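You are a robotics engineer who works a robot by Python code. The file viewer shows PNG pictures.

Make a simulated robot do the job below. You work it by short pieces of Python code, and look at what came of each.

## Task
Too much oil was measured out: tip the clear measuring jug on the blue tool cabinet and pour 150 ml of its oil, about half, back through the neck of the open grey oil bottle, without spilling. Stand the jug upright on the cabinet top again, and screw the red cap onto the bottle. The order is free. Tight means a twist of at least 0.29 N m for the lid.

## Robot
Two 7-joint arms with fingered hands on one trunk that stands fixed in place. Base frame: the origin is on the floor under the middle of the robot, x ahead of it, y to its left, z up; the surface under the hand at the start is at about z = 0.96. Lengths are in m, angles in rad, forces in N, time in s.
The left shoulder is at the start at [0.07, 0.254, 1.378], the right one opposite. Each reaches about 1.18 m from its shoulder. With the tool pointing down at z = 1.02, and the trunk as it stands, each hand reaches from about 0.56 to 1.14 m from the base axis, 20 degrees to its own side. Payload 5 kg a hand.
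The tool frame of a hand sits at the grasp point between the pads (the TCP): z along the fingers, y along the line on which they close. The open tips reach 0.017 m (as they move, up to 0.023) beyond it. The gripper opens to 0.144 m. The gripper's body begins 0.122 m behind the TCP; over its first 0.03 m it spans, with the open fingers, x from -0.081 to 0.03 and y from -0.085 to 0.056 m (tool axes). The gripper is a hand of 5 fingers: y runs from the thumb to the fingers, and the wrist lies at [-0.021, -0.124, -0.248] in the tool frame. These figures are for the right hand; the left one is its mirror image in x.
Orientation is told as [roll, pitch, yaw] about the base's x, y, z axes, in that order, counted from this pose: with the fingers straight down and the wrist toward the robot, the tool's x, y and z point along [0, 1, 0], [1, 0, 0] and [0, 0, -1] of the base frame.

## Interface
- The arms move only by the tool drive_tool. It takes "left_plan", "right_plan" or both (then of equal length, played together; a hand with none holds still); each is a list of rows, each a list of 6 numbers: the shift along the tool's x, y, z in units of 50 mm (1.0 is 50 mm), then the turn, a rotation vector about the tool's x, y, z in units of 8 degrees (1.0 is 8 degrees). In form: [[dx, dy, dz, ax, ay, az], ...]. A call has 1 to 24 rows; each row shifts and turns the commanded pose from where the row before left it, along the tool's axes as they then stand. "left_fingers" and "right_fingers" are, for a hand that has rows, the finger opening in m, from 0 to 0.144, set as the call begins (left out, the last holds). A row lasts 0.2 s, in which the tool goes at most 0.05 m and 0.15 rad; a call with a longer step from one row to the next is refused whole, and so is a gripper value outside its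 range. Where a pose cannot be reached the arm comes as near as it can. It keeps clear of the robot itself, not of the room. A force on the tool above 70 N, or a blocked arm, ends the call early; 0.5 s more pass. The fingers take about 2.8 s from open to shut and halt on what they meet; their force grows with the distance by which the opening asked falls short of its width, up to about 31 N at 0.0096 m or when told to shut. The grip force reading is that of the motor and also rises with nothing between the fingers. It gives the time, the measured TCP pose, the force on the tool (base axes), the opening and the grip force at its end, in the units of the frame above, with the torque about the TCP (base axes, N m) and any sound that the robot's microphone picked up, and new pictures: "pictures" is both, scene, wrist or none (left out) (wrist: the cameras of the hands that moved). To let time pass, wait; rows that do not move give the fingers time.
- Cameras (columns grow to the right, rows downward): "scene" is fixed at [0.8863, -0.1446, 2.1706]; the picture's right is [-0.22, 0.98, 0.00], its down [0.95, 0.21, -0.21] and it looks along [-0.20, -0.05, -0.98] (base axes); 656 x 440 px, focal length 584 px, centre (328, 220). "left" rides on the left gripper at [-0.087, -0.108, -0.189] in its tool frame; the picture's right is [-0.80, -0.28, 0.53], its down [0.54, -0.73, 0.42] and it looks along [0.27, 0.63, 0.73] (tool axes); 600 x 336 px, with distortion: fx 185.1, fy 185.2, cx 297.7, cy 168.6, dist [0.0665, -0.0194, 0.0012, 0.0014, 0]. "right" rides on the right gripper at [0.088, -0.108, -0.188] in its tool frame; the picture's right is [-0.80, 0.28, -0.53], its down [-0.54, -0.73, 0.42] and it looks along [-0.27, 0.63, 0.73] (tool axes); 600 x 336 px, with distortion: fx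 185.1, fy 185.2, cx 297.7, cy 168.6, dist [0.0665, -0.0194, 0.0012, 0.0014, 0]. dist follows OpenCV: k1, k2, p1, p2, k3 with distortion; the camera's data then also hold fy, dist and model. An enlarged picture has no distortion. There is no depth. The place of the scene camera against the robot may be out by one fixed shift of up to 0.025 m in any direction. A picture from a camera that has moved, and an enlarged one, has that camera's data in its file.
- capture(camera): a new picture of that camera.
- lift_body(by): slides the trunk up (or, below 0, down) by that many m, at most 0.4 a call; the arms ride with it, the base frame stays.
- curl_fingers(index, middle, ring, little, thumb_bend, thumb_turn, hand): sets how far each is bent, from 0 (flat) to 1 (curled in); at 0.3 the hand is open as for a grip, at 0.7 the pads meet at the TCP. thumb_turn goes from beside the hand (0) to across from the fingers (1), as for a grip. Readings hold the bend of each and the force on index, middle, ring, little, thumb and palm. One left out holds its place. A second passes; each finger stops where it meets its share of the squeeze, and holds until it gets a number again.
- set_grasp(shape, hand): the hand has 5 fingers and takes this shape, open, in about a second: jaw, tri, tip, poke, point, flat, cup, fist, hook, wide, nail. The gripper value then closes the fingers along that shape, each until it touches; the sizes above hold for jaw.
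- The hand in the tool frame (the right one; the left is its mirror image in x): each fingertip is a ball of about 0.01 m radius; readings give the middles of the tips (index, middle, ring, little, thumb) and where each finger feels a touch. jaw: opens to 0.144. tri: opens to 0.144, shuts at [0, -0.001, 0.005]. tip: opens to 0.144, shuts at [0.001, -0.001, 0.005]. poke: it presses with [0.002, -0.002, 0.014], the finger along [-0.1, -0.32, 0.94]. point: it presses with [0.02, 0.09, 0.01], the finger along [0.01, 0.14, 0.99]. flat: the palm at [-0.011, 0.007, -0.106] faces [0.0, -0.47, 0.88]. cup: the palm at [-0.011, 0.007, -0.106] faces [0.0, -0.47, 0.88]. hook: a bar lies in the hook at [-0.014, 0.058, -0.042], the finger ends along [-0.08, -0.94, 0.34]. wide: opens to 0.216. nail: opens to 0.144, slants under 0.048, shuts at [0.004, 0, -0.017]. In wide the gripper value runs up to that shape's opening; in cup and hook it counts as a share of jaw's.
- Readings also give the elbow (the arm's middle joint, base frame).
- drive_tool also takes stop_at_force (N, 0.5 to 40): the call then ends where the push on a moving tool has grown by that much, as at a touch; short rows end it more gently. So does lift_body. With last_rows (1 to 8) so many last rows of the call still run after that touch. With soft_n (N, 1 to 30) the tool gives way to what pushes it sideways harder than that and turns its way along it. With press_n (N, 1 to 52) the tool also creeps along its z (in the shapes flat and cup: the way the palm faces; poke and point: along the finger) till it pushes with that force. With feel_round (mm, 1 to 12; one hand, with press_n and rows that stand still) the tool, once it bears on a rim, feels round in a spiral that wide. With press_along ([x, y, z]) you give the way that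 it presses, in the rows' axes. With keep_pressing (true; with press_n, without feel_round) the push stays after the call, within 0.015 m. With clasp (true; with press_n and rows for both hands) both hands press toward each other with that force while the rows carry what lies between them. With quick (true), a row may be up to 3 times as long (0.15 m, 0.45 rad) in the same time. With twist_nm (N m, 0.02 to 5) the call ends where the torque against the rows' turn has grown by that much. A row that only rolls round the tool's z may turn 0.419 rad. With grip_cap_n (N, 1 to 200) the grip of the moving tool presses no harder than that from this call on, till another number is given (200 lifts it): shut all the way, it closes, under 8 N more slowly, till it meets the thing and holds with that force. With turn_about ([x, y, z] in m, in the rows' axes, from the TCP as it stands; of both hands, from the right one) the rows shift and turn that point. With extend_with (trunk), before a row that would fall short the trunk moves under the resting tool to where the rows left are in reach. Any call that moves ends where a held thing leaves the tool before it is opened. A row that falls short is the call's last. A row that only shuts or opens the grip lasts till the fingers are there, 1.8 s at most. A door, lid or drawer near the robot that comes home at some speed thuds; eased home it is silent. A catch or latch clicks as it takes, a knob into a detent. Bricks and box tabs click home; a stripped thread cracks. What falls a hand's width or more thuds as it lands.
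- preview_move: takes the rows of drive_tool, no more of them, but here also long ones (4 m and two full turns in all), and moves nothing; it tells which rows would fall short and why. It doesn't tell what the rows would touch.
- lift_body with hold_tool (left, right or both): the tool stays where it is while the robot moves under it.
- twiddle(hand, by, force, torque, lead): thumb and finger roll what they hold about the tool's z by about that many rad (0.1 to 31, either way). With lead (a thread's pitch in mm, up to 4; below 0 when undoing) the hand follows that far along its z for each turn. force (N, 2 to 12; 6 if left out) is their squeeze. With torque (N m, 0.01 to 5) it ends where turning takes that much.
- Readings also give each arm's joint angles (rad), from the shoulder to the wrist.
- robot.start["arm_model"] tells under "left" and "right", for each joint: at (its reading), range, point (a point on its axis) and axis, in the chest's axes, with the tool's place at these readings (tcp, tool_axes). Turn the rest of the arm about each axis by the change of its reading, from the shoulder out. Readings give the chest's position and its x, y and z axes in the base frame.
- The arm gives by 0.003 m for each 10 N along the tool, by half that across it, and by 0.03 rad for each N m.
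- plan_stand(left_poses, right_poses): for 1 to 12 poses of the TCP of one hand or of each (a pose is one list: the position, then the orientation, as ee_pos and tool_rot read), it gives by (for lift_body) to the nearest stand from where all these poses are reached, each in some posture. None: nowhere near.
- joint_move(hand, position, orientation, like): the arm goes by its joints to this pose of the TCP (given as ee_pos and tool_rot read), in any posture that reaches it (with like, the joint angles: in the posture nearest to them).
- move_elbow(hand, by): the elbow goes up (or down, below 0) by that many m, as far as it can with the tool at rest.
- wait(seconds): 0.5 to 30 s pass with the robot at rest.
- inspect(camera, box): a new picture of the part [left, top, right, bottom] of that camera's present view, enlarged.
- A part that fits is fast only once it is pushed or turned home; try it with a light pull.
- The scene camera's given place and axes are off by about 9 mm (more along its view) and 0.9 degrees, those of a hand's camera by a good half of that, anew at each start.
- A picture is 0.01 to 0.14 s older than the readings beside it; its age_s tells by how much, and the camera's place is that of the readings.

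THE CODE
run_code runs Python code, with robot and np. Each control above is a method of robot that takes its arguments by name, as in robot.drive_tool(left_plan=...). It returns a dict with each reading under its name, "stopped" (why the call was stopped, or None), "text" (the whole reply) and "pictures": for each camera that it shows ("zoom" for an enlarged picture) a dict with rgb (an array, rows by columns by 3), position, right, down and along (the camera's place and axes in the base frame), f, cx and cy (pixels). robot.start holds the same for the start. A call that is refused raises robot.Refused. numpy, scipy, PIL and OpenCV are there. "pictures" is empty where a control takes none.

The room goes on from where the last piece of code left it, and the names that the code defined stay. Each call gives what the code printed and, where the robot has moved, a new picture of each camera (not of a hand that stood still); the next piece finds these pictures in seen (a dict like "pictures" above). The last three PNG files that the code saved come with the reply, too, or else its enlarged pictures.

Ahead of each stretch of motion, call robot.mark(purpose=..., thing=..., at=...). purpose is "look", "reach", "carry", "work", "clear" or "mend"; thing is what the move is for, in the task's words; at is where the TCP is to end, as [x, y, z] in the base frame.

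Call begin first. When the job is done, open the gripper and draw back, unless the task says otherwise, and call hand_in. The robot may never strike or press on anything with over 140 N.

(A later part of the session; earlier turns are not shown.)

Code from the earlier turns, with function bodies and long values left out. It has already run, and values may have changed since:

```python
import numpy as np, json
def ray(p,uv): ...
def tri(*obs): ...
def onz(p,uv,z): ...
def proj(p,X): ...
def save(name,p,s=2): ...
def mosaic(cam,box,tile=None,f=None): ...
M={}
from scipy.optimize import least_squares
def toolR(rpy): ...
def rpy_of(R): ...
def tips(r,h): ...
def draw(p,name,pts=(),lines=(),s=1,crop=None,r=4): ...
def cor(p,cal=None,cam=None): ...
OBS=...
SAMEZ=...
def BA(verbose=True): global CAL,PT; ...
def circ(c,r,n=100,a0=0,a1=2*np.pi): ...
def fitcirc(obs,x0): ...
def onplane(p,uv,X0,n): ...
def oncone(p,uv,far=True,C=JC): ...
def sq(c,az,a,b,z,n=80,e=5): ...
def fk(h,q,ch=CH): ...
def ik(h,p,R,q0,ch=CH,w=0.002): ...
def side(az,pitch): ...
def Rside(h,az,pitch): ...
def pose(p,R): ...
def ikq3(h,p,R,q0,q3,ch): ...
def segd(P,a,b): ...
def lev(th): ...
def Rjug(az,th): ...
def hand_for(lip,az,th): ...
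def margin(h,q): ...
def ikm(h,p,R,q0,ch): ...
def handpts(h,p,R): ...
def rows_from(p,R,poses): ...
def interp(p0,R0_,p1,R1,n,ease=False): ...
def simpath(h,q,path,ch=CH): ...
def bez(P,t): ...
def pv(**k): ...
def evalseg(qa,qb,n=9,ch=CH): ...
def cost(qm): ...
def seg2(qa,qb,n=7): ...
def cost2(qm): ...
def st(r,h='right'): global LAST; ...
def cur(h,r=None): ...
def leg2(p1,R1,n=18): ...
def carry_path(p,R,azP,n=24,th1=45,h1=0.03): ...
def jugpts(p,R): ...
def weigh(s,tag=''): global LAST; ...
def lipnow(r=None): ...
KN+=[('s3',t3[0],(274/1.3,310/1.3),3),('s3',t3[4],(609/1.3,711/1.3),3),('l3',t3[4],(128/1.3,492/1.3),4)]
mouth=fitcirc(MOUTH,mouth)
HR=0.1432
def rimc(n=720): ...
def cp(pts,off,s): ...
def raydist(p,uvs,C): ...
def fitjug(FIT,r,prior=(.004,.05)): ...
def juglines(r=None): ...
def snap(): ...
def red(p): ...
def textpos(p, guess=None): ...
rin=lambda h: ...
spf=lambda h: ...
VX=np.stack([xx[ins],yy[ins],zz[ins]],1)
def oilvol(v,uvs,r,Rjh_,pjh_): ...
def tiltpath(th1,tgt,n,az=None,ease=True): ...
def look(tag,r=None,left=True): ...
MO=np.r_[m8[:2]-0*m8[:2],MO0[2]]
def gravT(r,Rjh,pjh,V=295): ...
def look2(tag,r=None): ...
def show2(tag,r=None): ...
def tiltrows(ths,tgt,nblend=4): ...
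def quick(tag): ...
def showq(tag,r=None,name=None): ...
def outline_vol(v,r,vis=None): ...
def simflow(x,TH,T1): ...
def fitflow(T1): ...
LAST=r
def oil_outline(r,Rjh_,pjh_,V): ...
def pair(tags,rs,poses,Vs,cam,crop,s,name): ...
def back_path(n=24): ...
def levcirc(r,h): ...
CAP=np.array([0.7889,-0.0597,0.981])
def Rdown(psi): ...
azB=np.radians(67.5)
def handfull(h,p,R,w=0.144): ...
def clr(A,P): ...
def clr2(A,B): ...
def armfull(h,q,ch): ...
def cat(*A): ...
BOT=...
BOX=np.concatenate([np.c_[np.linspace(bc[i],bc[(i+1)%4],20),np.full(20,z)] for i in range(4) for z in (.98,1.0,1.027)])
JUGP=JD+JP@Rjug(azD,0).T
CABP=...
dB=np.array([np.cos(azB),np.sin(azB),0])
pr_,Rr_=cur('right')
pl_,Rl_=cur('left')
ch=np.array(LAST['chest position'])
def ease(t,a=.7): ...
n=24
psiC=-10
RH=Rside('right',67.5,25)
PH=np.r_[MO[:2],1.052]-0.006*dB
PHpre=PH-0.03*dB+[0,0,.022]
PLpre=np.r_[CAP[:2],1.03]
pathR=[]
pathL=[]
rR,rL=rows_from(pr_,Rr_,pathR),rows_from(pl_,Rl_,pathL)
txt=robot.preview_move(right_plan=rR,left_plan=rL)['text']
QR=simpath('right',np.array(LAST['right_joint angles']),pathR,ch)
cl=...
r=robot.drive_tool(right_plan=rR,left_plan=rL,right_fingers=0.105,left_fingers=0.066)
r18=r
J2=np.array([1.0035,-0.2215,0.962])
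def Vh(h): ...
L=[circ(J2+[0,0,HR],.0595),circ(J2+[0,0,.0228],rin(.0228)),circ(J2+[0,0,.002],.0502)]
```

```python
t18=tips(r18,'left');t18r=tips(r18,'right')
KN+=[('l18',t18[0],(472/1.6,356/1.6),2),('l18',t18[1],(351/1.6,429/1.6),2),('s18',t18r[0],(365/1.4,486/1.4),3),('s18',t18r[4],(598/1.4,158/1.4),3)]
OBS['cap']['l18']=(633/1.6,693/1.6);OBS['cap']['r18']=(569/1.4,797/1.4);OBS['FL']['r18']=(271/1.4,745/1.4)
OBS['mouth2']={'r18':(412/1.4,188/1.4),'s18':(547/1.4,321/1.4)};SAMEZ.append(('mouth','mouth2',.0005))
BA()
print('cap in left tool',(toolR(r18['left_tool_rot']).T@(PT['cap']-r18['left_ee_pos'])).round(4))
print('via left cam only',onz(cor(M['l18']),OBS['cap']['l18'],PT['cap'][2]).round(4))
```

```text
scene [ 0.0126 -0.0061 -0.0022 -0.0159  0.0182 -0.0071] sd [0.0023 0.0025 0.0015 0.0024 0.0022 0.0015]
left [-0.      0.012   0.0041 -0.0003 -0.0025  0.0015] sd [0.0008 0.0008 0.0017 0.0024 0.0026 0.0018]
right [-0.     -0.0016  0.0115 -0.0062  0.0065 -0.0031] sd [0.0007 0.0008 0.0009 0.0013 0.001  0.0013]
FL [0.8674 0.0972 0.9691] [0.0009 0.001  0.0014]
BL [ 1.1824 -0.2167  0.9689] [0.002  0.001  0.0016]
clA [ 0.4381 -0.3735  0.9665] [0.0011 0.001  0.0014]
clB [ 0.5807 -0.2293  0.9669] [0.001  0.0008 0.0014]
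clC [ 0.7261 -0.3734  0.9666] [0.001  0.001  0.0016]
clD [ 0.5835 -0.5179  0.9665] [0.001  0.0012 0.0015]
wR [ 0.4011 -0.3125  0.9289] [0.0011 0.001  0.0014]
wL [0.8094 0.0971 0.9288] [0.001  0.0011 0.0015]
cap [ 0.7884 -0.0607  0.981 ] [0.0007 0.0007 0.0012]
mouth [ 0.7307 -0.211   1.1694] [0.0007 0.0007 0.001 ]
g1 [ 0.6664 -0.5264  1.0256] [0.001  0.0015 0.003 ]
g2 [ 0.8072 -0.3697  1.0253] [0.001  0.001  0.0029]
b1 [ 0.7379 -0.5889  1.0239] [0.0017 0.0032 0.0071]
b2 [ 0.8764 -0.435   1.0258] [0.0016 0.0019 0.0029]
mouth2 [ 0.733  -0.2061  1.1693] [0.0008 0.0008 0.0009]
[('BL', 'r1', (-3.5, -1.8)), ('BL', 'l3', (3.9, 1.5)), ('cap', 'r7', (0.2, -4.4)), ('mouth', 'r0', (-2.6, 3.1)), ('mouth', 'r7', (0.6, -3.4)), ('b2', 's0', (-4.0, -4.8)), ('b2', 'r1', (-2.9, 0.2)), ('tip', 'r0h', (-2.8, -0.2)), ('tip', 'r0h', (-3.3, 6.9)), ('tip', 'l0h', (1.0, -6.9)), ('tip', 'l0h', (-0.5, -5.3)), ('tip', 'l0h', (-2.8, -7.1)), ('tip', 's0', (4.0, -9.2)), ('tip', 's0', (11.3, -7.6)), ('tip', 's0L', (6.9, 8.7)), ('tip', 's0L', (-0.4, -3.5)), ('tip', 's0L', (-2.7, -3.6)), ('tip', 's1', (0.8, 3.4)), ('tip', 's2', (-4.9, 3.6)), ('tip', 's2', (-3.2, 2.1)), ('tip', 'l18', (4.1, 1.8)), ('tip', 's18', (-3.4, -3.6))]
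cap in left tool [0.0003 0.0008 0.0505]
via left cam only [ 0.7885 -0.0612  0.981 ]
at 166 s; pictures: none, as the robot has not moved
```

```python
MO=np.array([0.7333,-0.2066,1.1693]);PH=np.r_[MO[:2],1.052]-0.006*dB
pr_,Rr_=cur('right');pl_,Rl_=cur('left')
PC=np.array([0.7882,-0.0608,0.9797])
pathR=interp(pr_,Rr_,PH,RH,6,True);pathL=interp(pl_,Rl_,PC,Rdown(psiC),6,True)
r=robot.drive_tool(right_plan=rows_from(pr_,Rr_,pathR),left_plan=rows_from(pl_,Rl_,pathL),right_fingers=0.078,left_fingers=0.054);st(r);st(r,'left')
print(r['left_finger forces'],r['right_finger forces'],tips(r,'left').round(4))
assert r['stopped'] is None and abs(r['left_ft_force'][2])<4
r=robot.drive_tool(right_plan=[[0]*6]*6,left_plan=[[0]*6]*6,right_fingers=0.04,left_fingers=0.02);st(r);st(r,'left');r19=r
for h in ['left','right']: print(h,r[h+'_finger forces'],r[h+'_fingertips'],r.get(h+'_touch'),r[h+'_mean force'])
M['l19']=mosaic('left',[245,130,360,265]);M['r19']=mosaic('right',[165,95,300,285]);M['s19']=mosaic('scene',[225,200,340,290])
L=[circ(PT['cap'],.019),circ(PT['cap']-[0,0,.019],.0195),circ(MO,.0169)]
draw(cor(M['l19']),'a.png',lines=L,s=1.3);draw(cor(M['r19']),'b.png',lines=L,s=1.2);draw(cor(M['s19']),'c.png',lines=L,s=1.4)
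```

```text
right t 168.3 stop None p [0.7289, -0.2126, 1.0526] rot [1.135, -0.002, -0.393] F [-0.6, -0.2, -0.1] T [0.0, 0.0, -0.01] w 0.0776 g 0.1 
   q [0.185, 0.901, -0.606, 1.887, 0.363, -0.291, 1.792] el [0.1548, -0.6075, 1.2005] chest [0.0078, -0.002, 1.4957]
left t 168.3 stop None p [0.7866, -0.0596, 0.9796] rot [0.001, 0.004, -0.179] F [0.1, -0.4, 0.0] T [-0.03, 0.02, -0.02] w 0.0541 g 0.1 
   q [0.937, 0.3, -1.269, 1.517, 0.428, -1.237, 1.012] el [0.4451, 0.3595, 1.2333] chest [0.0078, -0.002, 1.4957]
[0.1, 0.0, 0.1, 0.0, 0.0, 0.0] [0.1, 0.0, 0.0, 0.1, 0.0, 0.1] [[ 0.8211 -0.0772  0.9732]
 [ 0.8247 -0.0541  0.9742]
 [ 0.7835 -0.0234  1.0578]
 [ 0.7837 -0.0066  1.0668]
 [ 0.749  -0.0527  0.9754]]
right t 170.8 stop None p [0.7291, -0.2121, 1.0526] rot [1.133, -0.003, -0.393] F [0.3, 2.1, 0.2] T [-0.03, -0.06, 0.03] w 0.0504 g 31.2 
   q [0.185, 0.899, -0.606, 1.887, 0.361, -0.29, 1.791] el [0.1548, -0.6075, 1.2005] chest [0.0079, -0.0018, 1.4957]
left t 170.8 stop None p [0.7866, -0.0597, 0.9795] rot [0.001, 0.004, -0.179] F [0.4, 0.2, 0.3] T [-0.01, 0.03, 0.05] w 0.0288 g 29.4 
   q [0.937, 0.3, -1.269, 1.517, 0.428, -1.237, 1.012] el [0.4451, 0.3595, 1.2333] chest [0.0079, -0.0018, 1.4957]
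left [14.3, 13.4, 0.0, 0.0, 27.4, 0.1] [[-0.0121, 0.023, 0.0062], [0.0123, 0.0239, 0.0054], [0.0357, -0.0065, -0.0927], [0.0517, -0.0079, -0.0995], [-0.0003, -0.027, 0.0034]] [[-0.0089, 0.0188, 0.0055], [0.0101, 0.0169, 0.0044], None, None, [-0.0009, -0.0195, 0.0039]] [-0.08, 0.13, 0.18]
right [16.1, 7.7, 4.6, 0.0, 28.6, 0.0] [[0.0079, 0.0353, 0.0051], [-0.0158, 0.0359, 0.0056], [-0.0394, 0.0345, 0.0011], [-0.0597, 0.0344, -0.0167], [0.0012, -0.0365, 0.0042]] [[0.0072, 0.029, 0.0049], [-0.0161, 0.0287, 0.0053], [-0.0385, 0.0285, 0.0012], None, [0.0004, -0.0279, 0.0045]] [0.11, 0.61, -0.07]
at 171 s; pictures: scene, right, left, a.png, b.png, c.png
```

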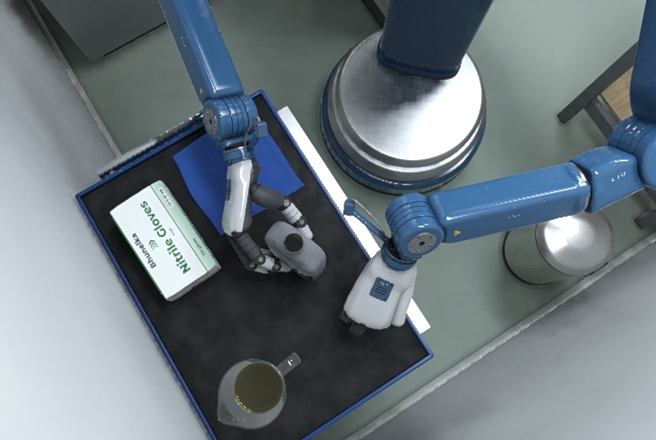

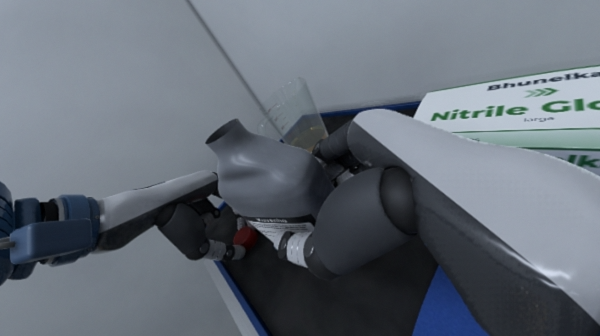

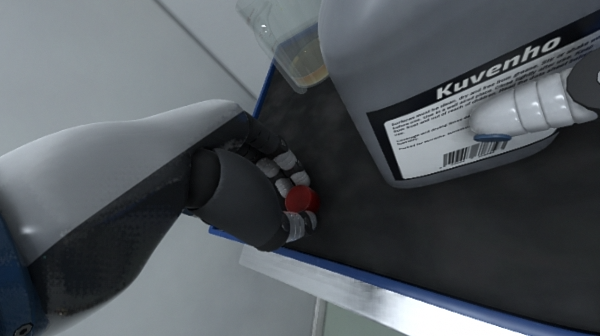

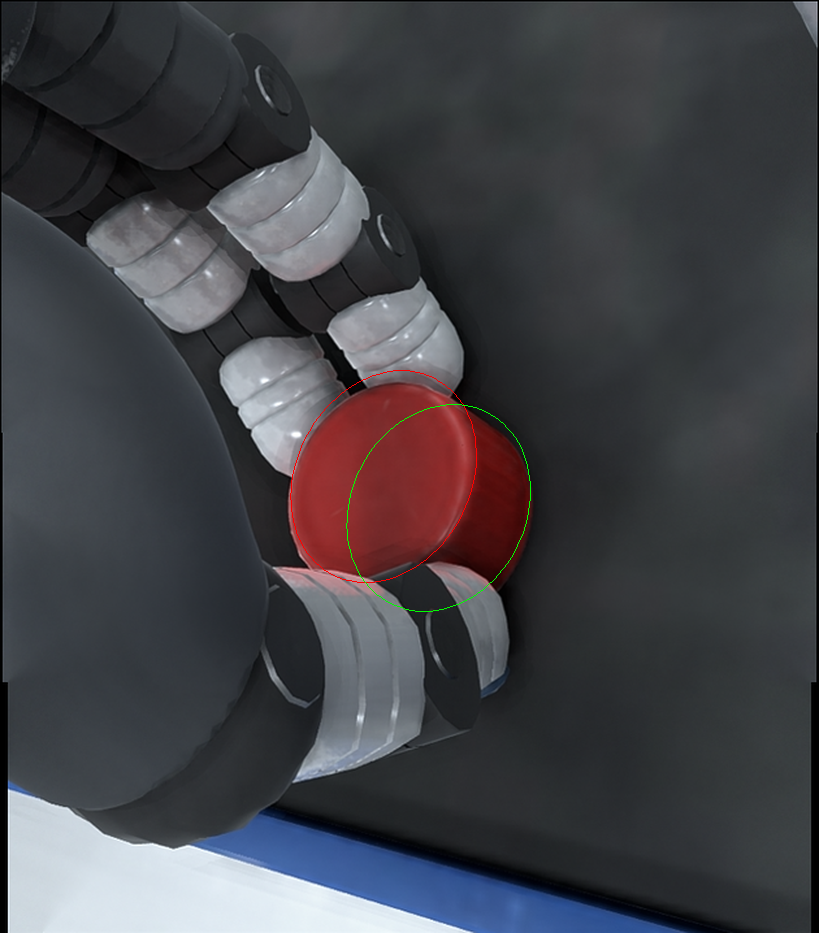

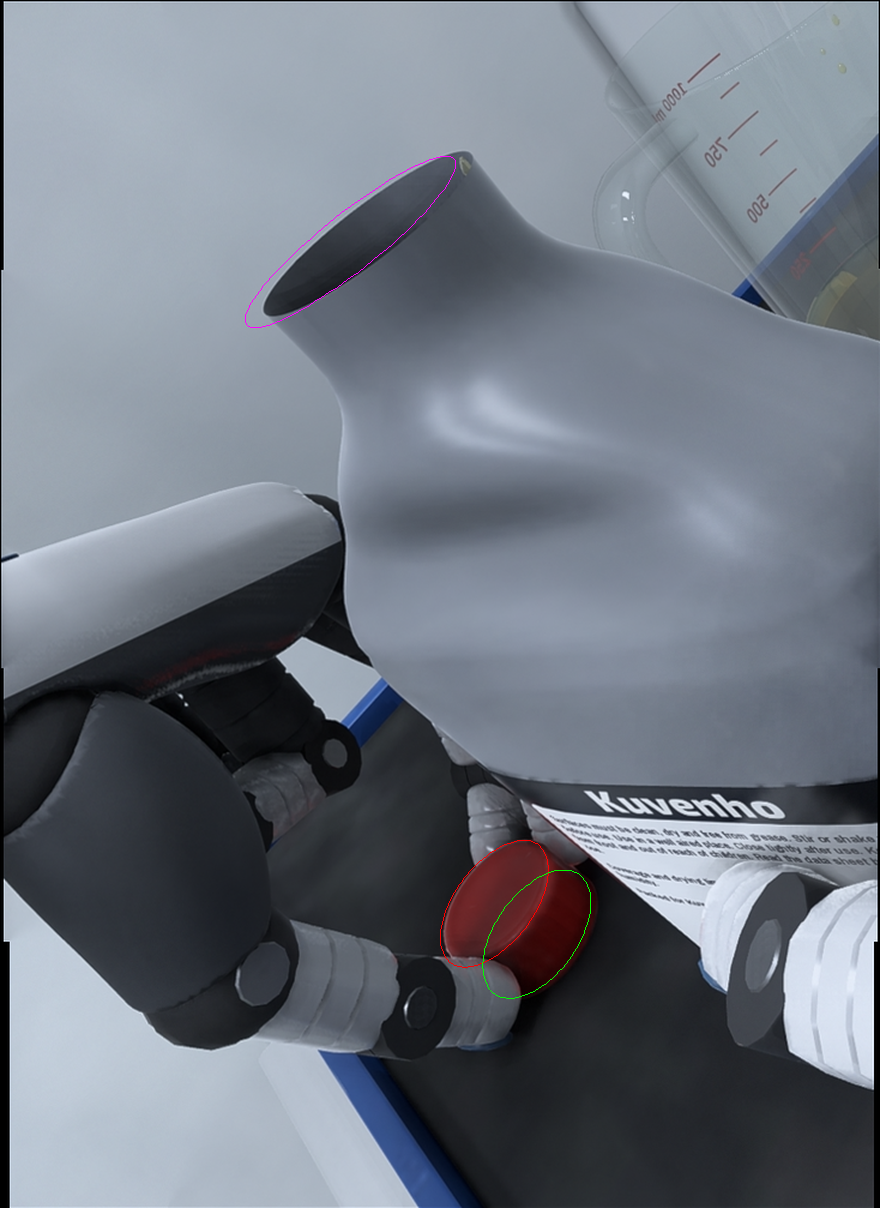

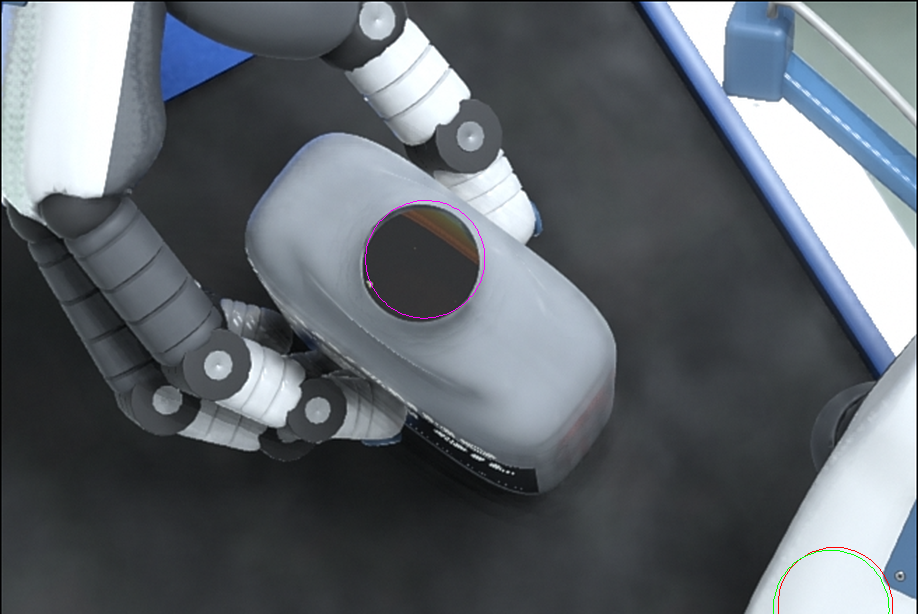

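```python
m19=fitcirc([('r19',cp([(264,310),(473,156),(300,311),(380,258),(440,205),(340,232),(410,178)],(0,0),1.2),1),('s19',cp([(362,263),(421,205),(480,263),(421,322),(380,305),(463,305)],(0,0),1.4),1)],mouth)
MO=m19[:3].copy();print(MO)
pl_,Rl_=cur('left');psi0=55;PHov=MO+[0,0,.052];n=20;pathL=[]
for k in range(1,n+1):
    s=ease(k/n,.7)
    pathL.append((bez([pl_,pl_+[0.003,0.005,.2],np.r_[MO[:2]+[0.03,0.07],1.30],PHov],s),Rdown(psiC+(psi0-psiC)*np.clip((s-.15)/.85,0,1))))
rL=rows_from(pl_,Rl_,pathL);ok=pv(left_plan=rL);print(ok)
A=cat(handfull('right',*cur('right'),.058),armfull('right',np.array(LAST['right_joint angles']),ch))
QL=simpath('left',np.array(LAST['left_joint angles']),pathL,ch)
cl=np.array([[clr(B,BOT),clr(B,JUGP),clr2(A,B)] for B in [cat(handfull('left',*x_,.04),armfull('left',q,ch),(x_[0][None]-[0,0,.008],np.array([.022]))) for x_,(q,e) in zip(pathL,QL)]]);print(cl.min(0).round(3),cl[:,0].round(3),QL[-1][0].round(2))
assert ok.startswith('every') and cl.min()>.012
robot.mark(purpose='carry',thing='red cap',at=[float(v) for v in MO+[0,0,.012]])
r=robot.drive_tool(left_plan=rL);st(r,'left');r20=r;print(r['left_fingertips'],r['left_touch'])
M['r20']=mosaic('right',[160,60,280,170]);M['l20']=mosaic('left',[260,150,370,260])
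def caplines(r,off=(0,-.001,-.0015)):
    p,R=cur('left',r);return [p+(circ([0,0,z],rr)+off)@R.T for z,rr in ((0,.019),(.019,.0197))]+[circ(MO,.0169)]
L=caplines(r20)
draw(cor(M['r20']),'a.png',lines=L,s=1.6);draw(cor(M['l20']),'b.png',lines=L,s=1.6)
```

```text
[ 0.735  -0.2075  1.1683  0.0163] 4.37
[ 0.73501389 -0.20747635  1.16826541]
every row is in reach
[0.011 0.112 0.1  ] [0.06  0.062 0.066 0.072 0.072 0.067 0.062 0.063 0.067 0.065 0.056 0.051
 0.046 0.04  0.034 0.027 0.021 0.017 0.013 0.011] [ 1.5  -0.22 -1.54  1.14  0.98 -2.01  2.2 ]
Traceback (most recent call last):
  File "code62", line 12, in <module>
    assert ok.startswith('every') and cl.min()>.012
           ^^^^^^^^^^^^^^^^^^^^^^^^^^^^^^^^^^^^^^^^
AssertionError
at 171 s; pictures: scene
```

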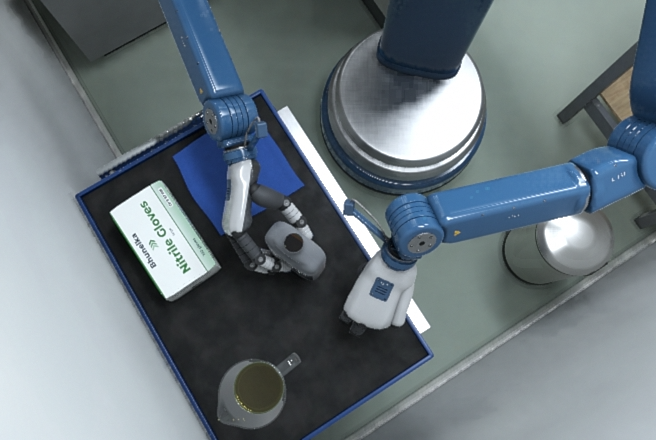

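```python
MO[2]=1.1692;PHov=MO+[0,0,.054];pathL=[]
for k in range(1,n+1):
    s=ease(k/n,.7)
    pathL.append((bez([pl_,pl_+[0.003,0.005,.2],np.r_[MO[:2]+[0.03,0.07],1.30],PHov],s),Rdown(psiC+(psi0-psiC)*np.clip((s-.15)/.85,0,1))))
rL=rows_from(pl_,Rl_,pathL);ok=pv(left_plan=rL);assert ok.startswith('every')
robot.mark(purpose='carry',thing='red cap',at=[float(v) for v in MO+[0,0,.012]])
r=robot.drive_tool(left_plan=rL);st(r,'left');r20=r;print(r['left_fingertips'],r['left_touch'])
M['r20']=mosaic('right',[160,60,280,170]);M['l20']=mosaic('left',[260,150,370,260])
def caplines(r,off=(0,-.001,-.0015)):
    p,R=cur('left',r);return [p+(circ([0,0,z],rr)+off)@R.T for z,rr in ((0,.019),(.019,.0197))]+[circ(MO,.0169)]
L=caplines(r20)
draw(cor(M['r20']),'a.png',lines=L,s=1.6);draw(cor(M['l20']),'b.png',lines=L,s=1.6)
```

```text
left t 175.9 stop None p [0.7333, -0.2082, 1.2244] rot [-0.003, -0.008, 0.961] F [0.7, -0.1, 0.0] T [-0.02, -0.02, -0.02] w 0.0283 g 26.8 
   q [1.497, -0.206, -1.531, 1.18, 0.97, -2.023, 2.22] el [0.52, 0.1255, 1.469] chest [0.0084, -0.0044, 1.5002]
[[-0.0121, 0.023, 0.0062], [0.0125, 0.0237, 0.0052], [0.0354, -0.0067, -0.0935], [0.0517, -0.0079, -0.0995], [-0.0003, -0.027, 0.0034]] [[-0.0076, 0.0179, 0.0061], [0.0106, 0.0167, 0.0047], None, None, [-0.0004, -0.0189, 0.0041]]
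at 176 s; pictures: scene, left, a.png, b.png
```

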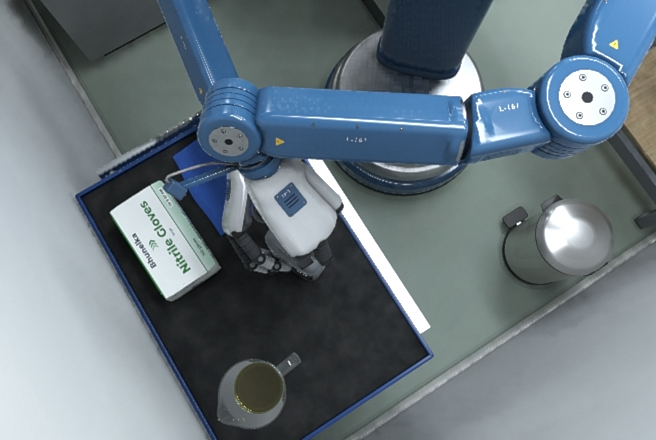

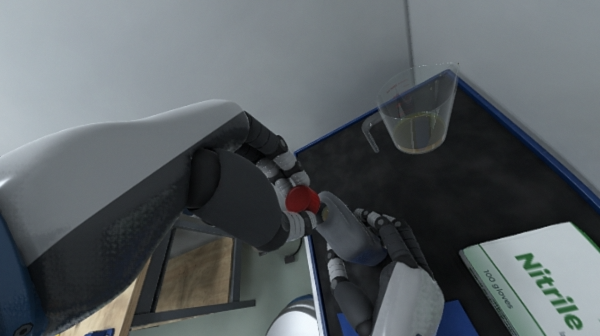

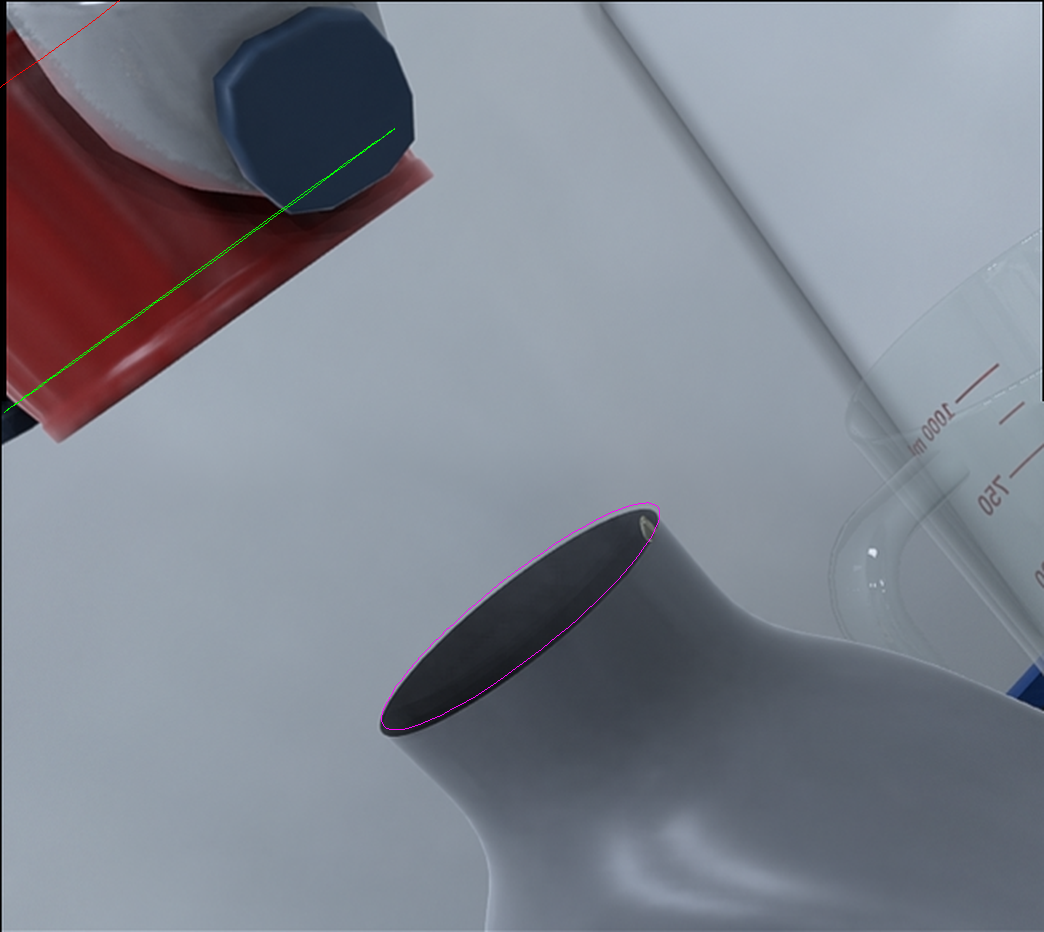

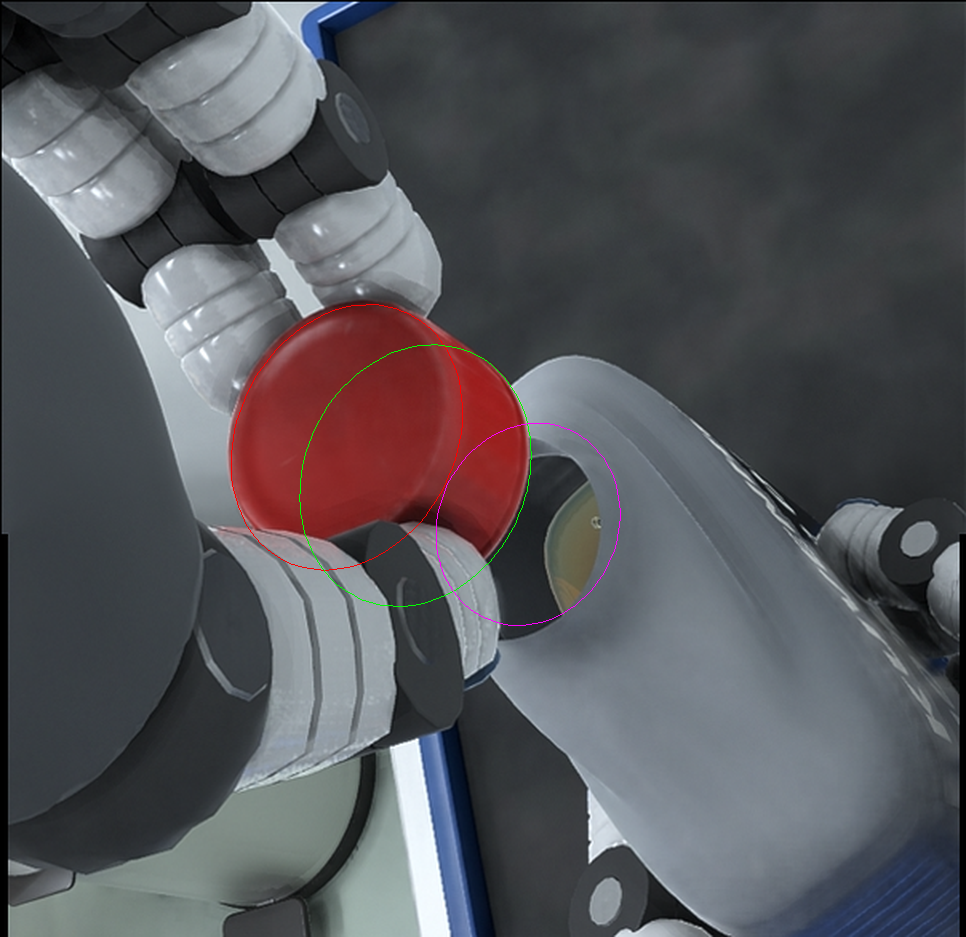

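```python
M['r20w']=mosaic('right',[120,25,270,165])
p,R=cur('left',r20)
mo_l=cp([(535,455),(570,458),(592,482),(601,520),(592,570),(565,612),(530,636),(505,640)],(0,0),1.6)
MC=circ(MO-[0,0,.0004],.0166,720)
def fitdelta(capends,rc=None):
    cl_=cor(M['l20']);cr=cor(M['r20'])
    def res(x):
        d=x[:3];c2=dict(cl_);c2['position']=cl_['position']+d
        C=p+d+(circ([0,0,.019],x[3],720)+[0,-.001,-.0015])@R.T;u=proj(cr,C);ax=np.array([374,-265.]);ax/=np.linalg.norm(ax);s=u@ax
        e=np.r_[u[s.argmin()]-capends[0],u[s.argmax()]-capends[1]]
        return np.r_[raydist(c2,mo_l,MC)/.0004,e/2,(x[3]-.02)/.0005]
    s=least_squares(res,[0,0,0,.02],x_scale=.001,diff_step=None);print(s.x.round(4),s.fun.round(1));return s.x
dl=fitdelta(cp([(59,442),(433,177)],(0,0),1.6))
L=[c+dl[:3] for c in caplines(r20)[:2]]+[circ(MO,.0169)]
draw(cor(M['r20w']),'a.png',lines=L,pts=tips(r20,'left')[[0,1,4]]+dl[:3],s=1.3)
c2=cor(M['l20']);c2['position']=c2['position']+dl[:3];draw(c2,'b.png',lines=L,s=1.6)
```

```text
[ 0.0039  0.0012 -0.0042  0.0196] [-5.   0.2  0.7 -0.5 -1.7 -1.8 -1.2 -1.5  1.7  0.6  0.6 -1.8 -0.8]
at 176 s; pictures: a.png, b.png
```

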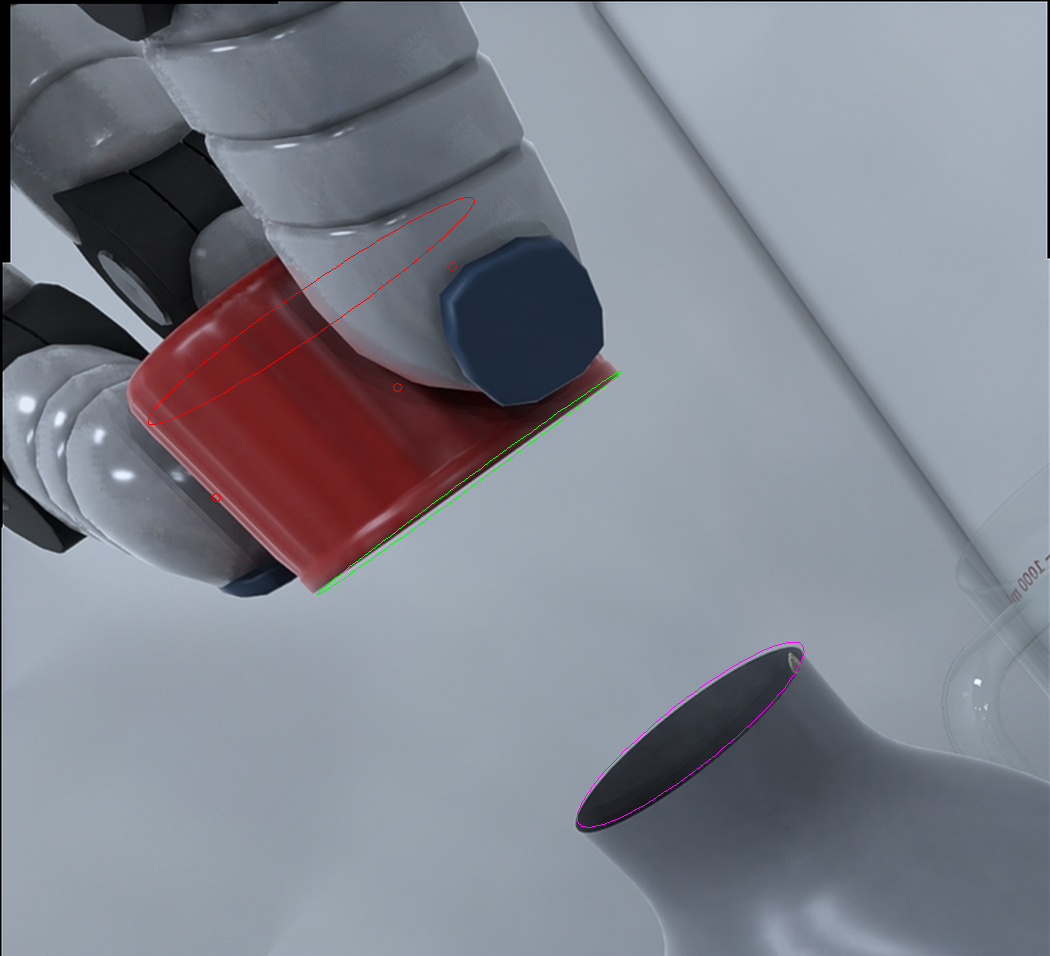

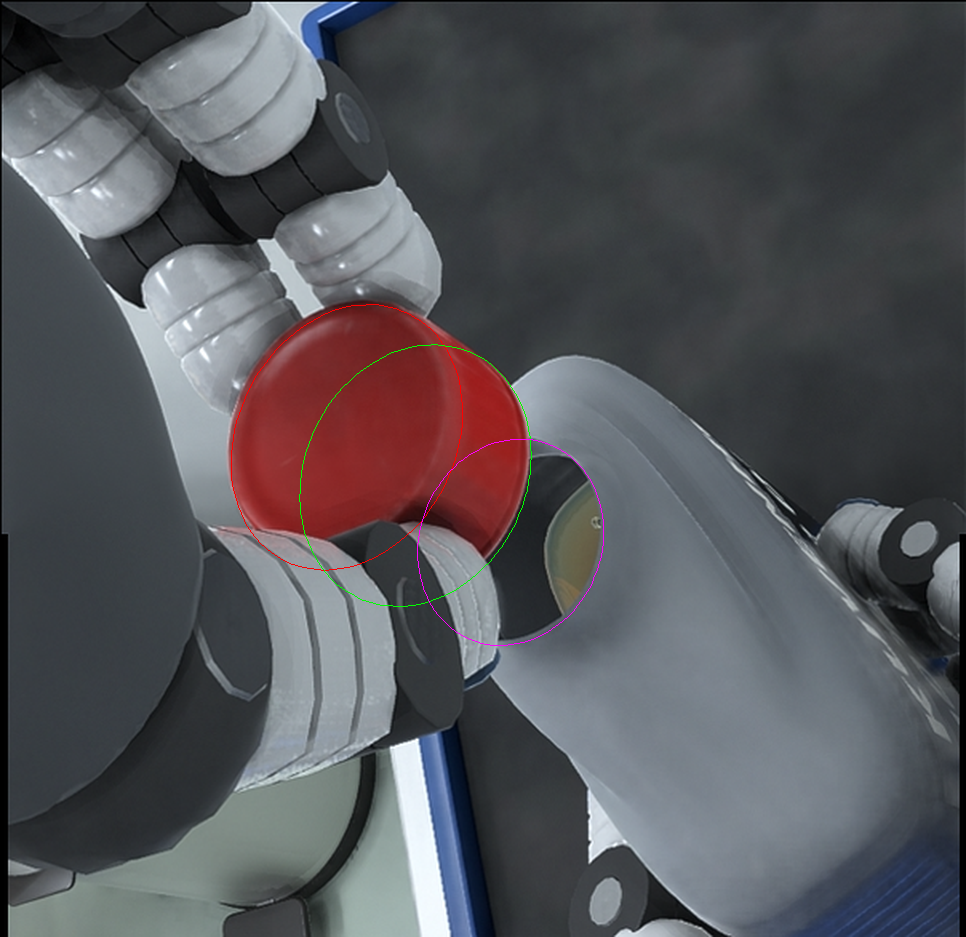

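```python
mo_l=cp([(533,440),(572,458),(592,482),(601,520),(592,570),(565,613),(530,637),(505,642)],(0,0),1.6)
CO=np.array([0,-.001,-.0015]);CHt=.022
def fitdelta(capends):
    cl_=cor(M['l20']);cr=cor(M['r20'])
    def res(x):
        d=x[:3];c2=dict(cl_);c2['position']=cl_['position']+d
        C=p+d+(circ([0,0,CHt],x[3],720)+CO)@R.T;u=proj(cr,C);ax=np.array([374,-265.]);ax/=np.linalg.norm(ax);s=u@ax
        e=np.r_[u[s.argmin()]-capends[0],u[s.argmax()]-capends[1]]
        return np.r_[raydist(c2,mo_l,MC)/.0004,e/2,(x[3]-.02)/.0005]
    s=least_squares(res,[0,0,0,.02],x_scale=.001);print(s.x.round(4),s.fun.round(1));return s.x
dl=fitdelta(cp([(59,442),(433,177)],(0,0),1.6))
cb=p+dl[:3]+R@(CO+[0,0,CHt]);print('cap bottom - mouth',(cb-MO).round(4))
# where the cap sits in the hand, by the left camera, with that height
c=cor(M['l20'])
top=cp([(231,455),(250,378),(300,320),(365,300),(420,313),(240,505)],(0,0),1.6);bot=cp([(470,360),(510,392),(529,445),(520,510),(487,558)],(0,0),1.6)
def res(x): 
    return np.r_[raydist(c,top,p+(circ([0,0,.001],.0192,360)+x)@R.T),raydist(c,bot,p+(circ([0,0,CHt],.02,360)+x)@R.T),(x[2]+.0015)*.4]/.0004
s=least_squares(res,CO,x_scale=.001);print(s.x.round(4),s.fun.round(1))
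```

```text
[ 0.0031  0.0002 -0.0013  0.0195] [ 0.1 -1.3 -1.6 -2.7 -3.2 -2.  -0.2  0.7  3.2  0.2  2.2 -2.3 -0.9]
cap bottom - mouth [ 0.0009 -0.0012  0.0334]
[0.0017 0.0019 0.0002] [ 1.4  0.5 -0.5 -0.3 -2.1  1.4  3.   1.6  0.5 -0.   0.9  1.7]
at 176 s; pictures: none, as the robot has not moved
```

```python
p,R=cur('left');corr=np.array([-.0011,.0006,0])
Rt=Rdown(psi0)
path=[(p+corr*min(1,k/2)+[0,0,-.0045*k],Rt) for k in range(1,13)]
r=robot.drive_tool(left_plan=rows_from(p,R,path),stop_at_force=3);st(r,'left');st(r);r21=r
p,R=cur('left');print('cap bottom - mouth',(p+dl[:3]+R@(CO+[0,0,CHt])-MO).round(4),r['left_fingertips'])
M['r21']=mosaic('right',[150,65,280,185]);M['l21']=mosaic('left',[260,150,370,260])
def caplines(r):
    p,R=cur('left',r);return [p+dl[:3]+(circ([0,0,z],rr)+CO)@R.T for z,rr in ((0,.019),(CHt,.0197))]+[circ(MO,.0169)]
L=caplines(r21)
draw(cor(M['r21']),'a.png',lines=L,s=1.4);draw(cor(M['l21']),'b.png',s=1.4)
```

```text
left t 178.4 stop stopped in row 10 (left hand): the force on the tool changed by as much as was asked; the commanded pose now lies on the row's line, as far along as the tool got p [0.7338, -0.2073, 1.1865] rot [0.0, 0.003, 0.961] F [-0.4, 1.5, -1.4] T [0.09, -0.03, 0.08] w 0.0286 g 27.5 
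   q [1.496, -0.202, -1.607, 1.175, 1.023, -1.953, 2.258] el [0.5182, 0.1253, 1.4642] chest [0.0082, -0.004, 1.4981]
right t 178.4 stop stopped in row 10 (left hand): the force on the tool changed by as much as was asked; the commanded pose now lies on the row's line, as far along as the tool got p [0.7293, -0.2125, 1.0528] rot [1.136, -0.002, -0.395] F [0.4, 0.1, 0.9] T [-0.01, -0.05, 0.0] w 0.0485 g 28.2 
   q [0.195, 0.904, -0.623, 1.885, 0.321, -0.286, 1.838] el [0.1606, -0.6094, 1.2022] chest [0.0082, -0.004, 1.4981]
cap bottom - mouth [ 0.0012 -0.0005 -0.0045] [[-0.0127, 0.0234, 0.0057], [0.0125, 0.0237, 0.0052], [0.0354, -0.0067, -0.0935], [0.0517, -0.0079, -0.0995], [-0.0003, -0.027, 0.0034]]
at 178 s; pictures: scene, left, a.png, b.png
```

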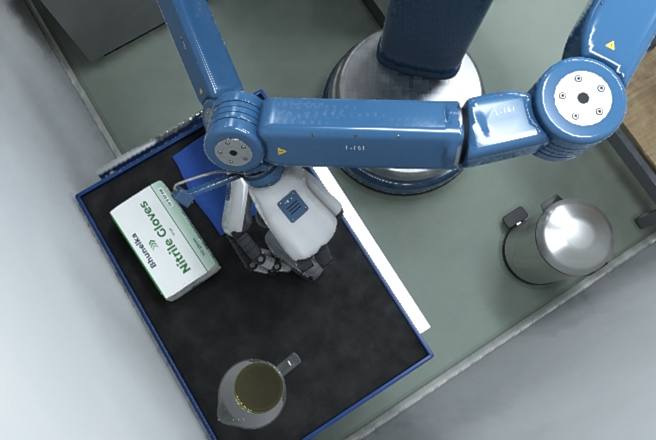

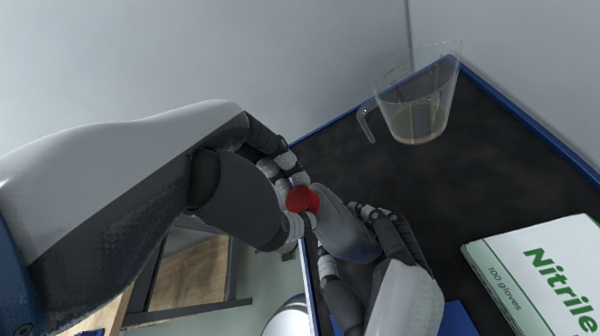

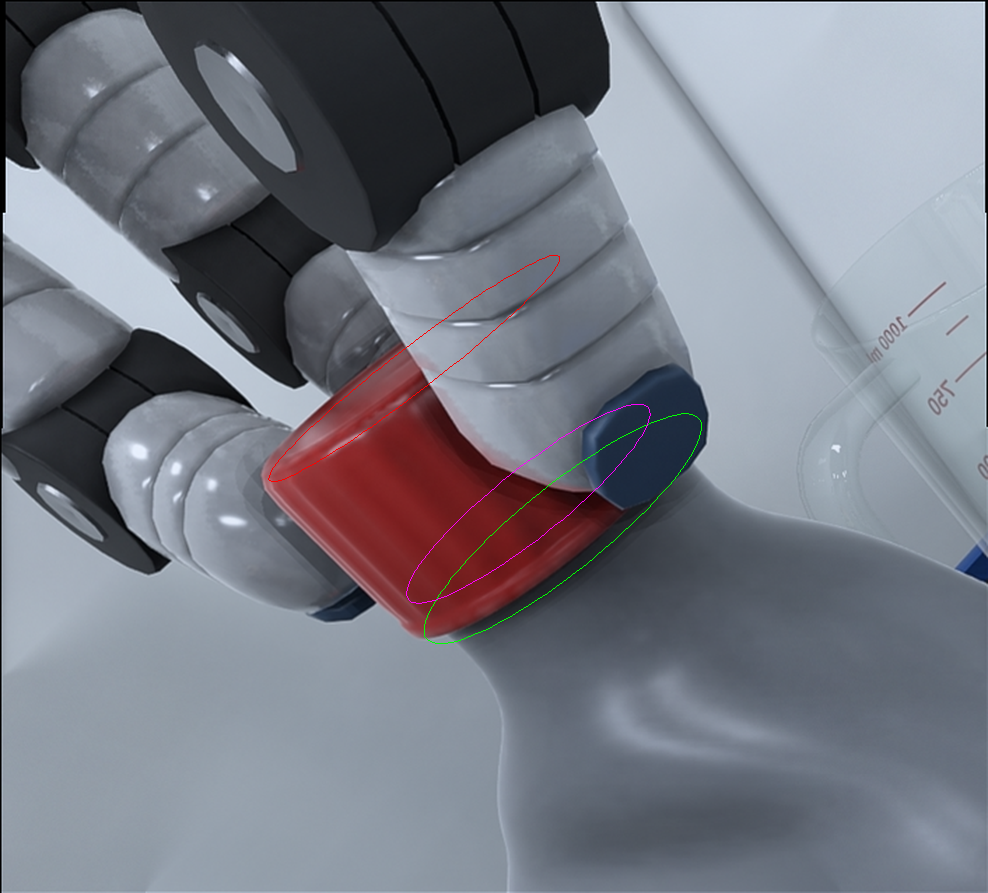

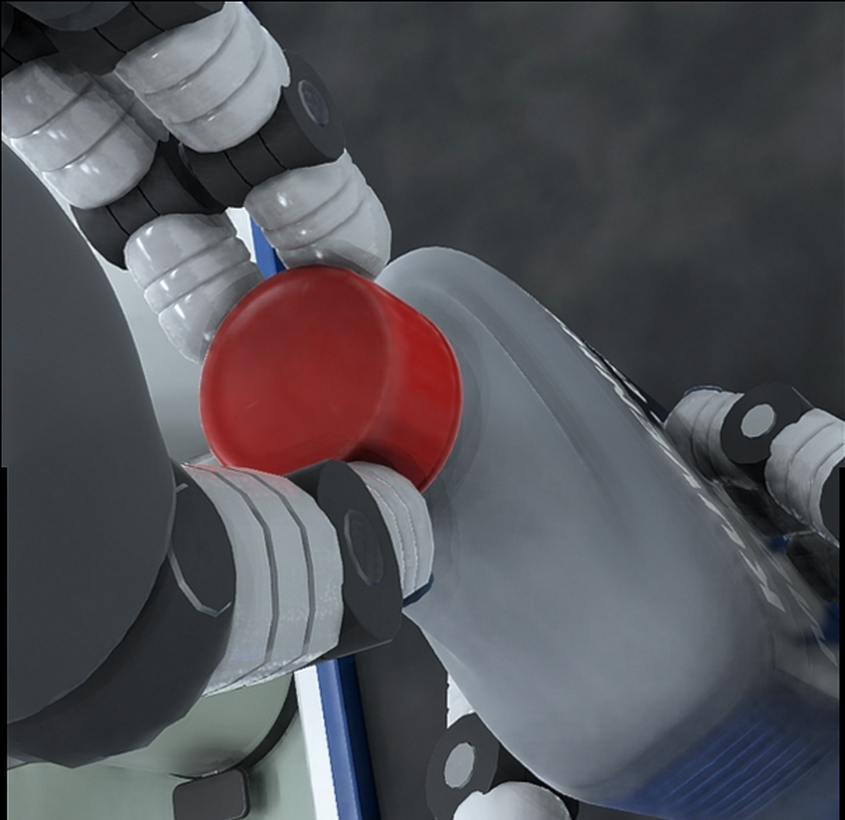

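```python
p,R=cur('left')
robot.mark(purpose='work',thing='screw the red cap onto the bottle',at=[float(v) for v in p-[0,0,.003]])
def turnrows(n,deg): return [[0,0,0,0,0,deg/8.]]*n
print(pv(left_plan=turnrows(20,10.6)))
r=robot.drive_tool(left_plan=turnrows(10,10.6),press_n=4,twist_nm=0.2);st(r,'left');st(r);print(r['text'][:300]);print(r['left_fingertips'],r['left_finger forces']);r22=r
M['r22']=mosaic('right',[150,65,280,185]);draw(cor(M['r22']),'a.png',lines=caplines(r22),s=1.2)
```

```text
every row is in reach
left t 180.9 stop None p [0.7329, -0.2074, 1.1846] rot [-0.003, 0.0, -0.896] F [-0.3, 0.6, 2.8] T [-0.03, 0.05, 0.03] w 0.0286 g 27.4 
   q [1.499, 0.215, -1.611, 1.555, 1.171, -0.937, 0.565] el [0.5321, 0.3208, 1.4631] chest [0.0076, -0.0029, 1.4984]
right t 180.9 stop None p [0.729, -0.2126, 1.0527] rot [1.137, -0.006, -0.393] F [-0.3, 0.0, 0.5] T [0.01, -0.06, -0.01] w 0.0485 g 28.2 
   q [0.19, 0.904, -0.618, 1.883, 0.318, -0.281, 1.838] el [0.1561, -0.6096, 1.2041] chest [0.0076, -0.0029, 1.4984]
clock: 180.9
left_ee_pos: [0.7329, -0.2074, 1.1846]
left_tool_rot: [-0.003, 0.0, -0.896]
left_ft_force: [-0.3, 0.6, 2.8]
left_ft_torque: [-0.03, 0.05, 0.03]
left_gripper_width: 0.0286
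left_grip_force: 27.4
left_shape: tri
left_bend: [0.62, 0.63, 1.0, 1.0, 0.61, 1.0]
left_finger forces: [14.3, 12.1, 
[[-0.0127, 0.0234, 0.0057], [0.0124, 0.0233, 0.0044], [0.0354, -0.0067, -0.0935], [0.0517, -0.0079, -0.0995], [-0.0009, -0.0278, 0.0041]] [14.3, 12.1, 0.0, 0.0, 26.4, 0.0]
at 181 s; pictures: scene, left, a.png
```

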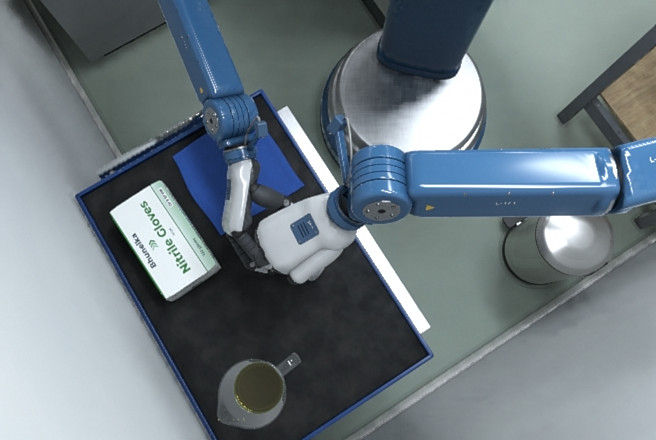

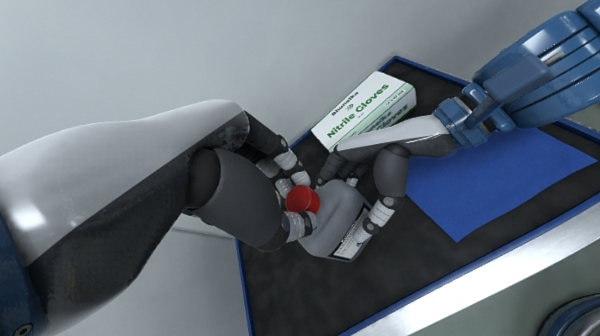

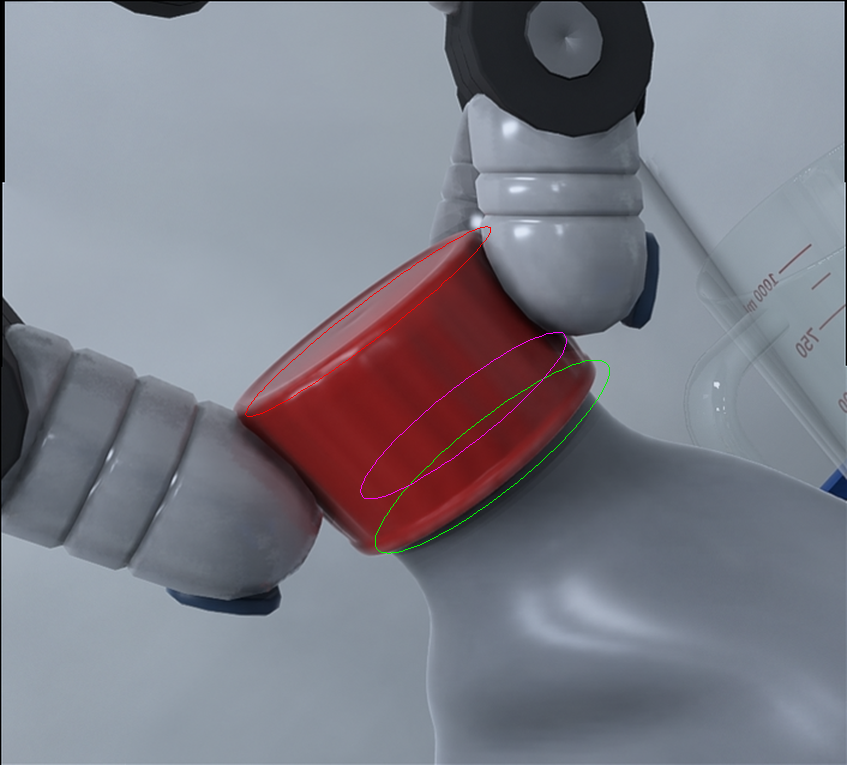

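```python
rows=turnrows(11,9.2);ok=pv(left_plan=rows);print(ok);assert ok.startswith('every')
r=robot.drive_tool(left_plan=rows,press_n=4,twist_nm=0.2);st(r,'left');st(r);print(r['left_fingertips'],r['left_finger forces'],[k for k in r if 'sound' in k or 'hear' in k]);r23=r
M['r23']=mosaic('right',[150,65,280,185]);draw(cor(M['r23']),'a.png',lines=caplines(r23)[2:],s=1.2)
```

```text
every row is in reach
left t 183.6 stop None p [0.7338, -0.209, 1.1854] rot [0.009, -0.009, -2.655] F [-1.4, 0.2, 2.4] T [0.05, 0.04, 0.03] w 0.0287 g 27.6 
   q [1.422, -0.218, -1.349, 0.581, 1.913, -1.756, -1.813] el [0.5168, 0.1172, 1.4395] chest [0.0085, -0.0059, 1.498]
right t 183.6 stop None p [0.7293, -0.213, 1.0526] rot [1.137, -0.006, -0.393] F [0.8, -0.1, 0.3] T [-0.04, -0.08, -0.02] w 0.0486 g 28.2 
   q [0.19, 0.901, -0.62, 1.883, 0.318, -0.284, 1.836] el [0.1568, -0.6099, 1.2039] chest [0.0085, -0.0059, 1.498]
[[-0.012, 0.0248, 0.0052], [0.0124, 0.0233, 0.0044], [0.0354, -0.0067, -0.0935], [0.0517, -0.0079, -0.0995], [-0.0009, -0.0278, 0.0041]] [16.3, 13.1, 0.1, 0.0, 25.8, 0.0] []
at 184 s; pictures: scene, left, a.png
```

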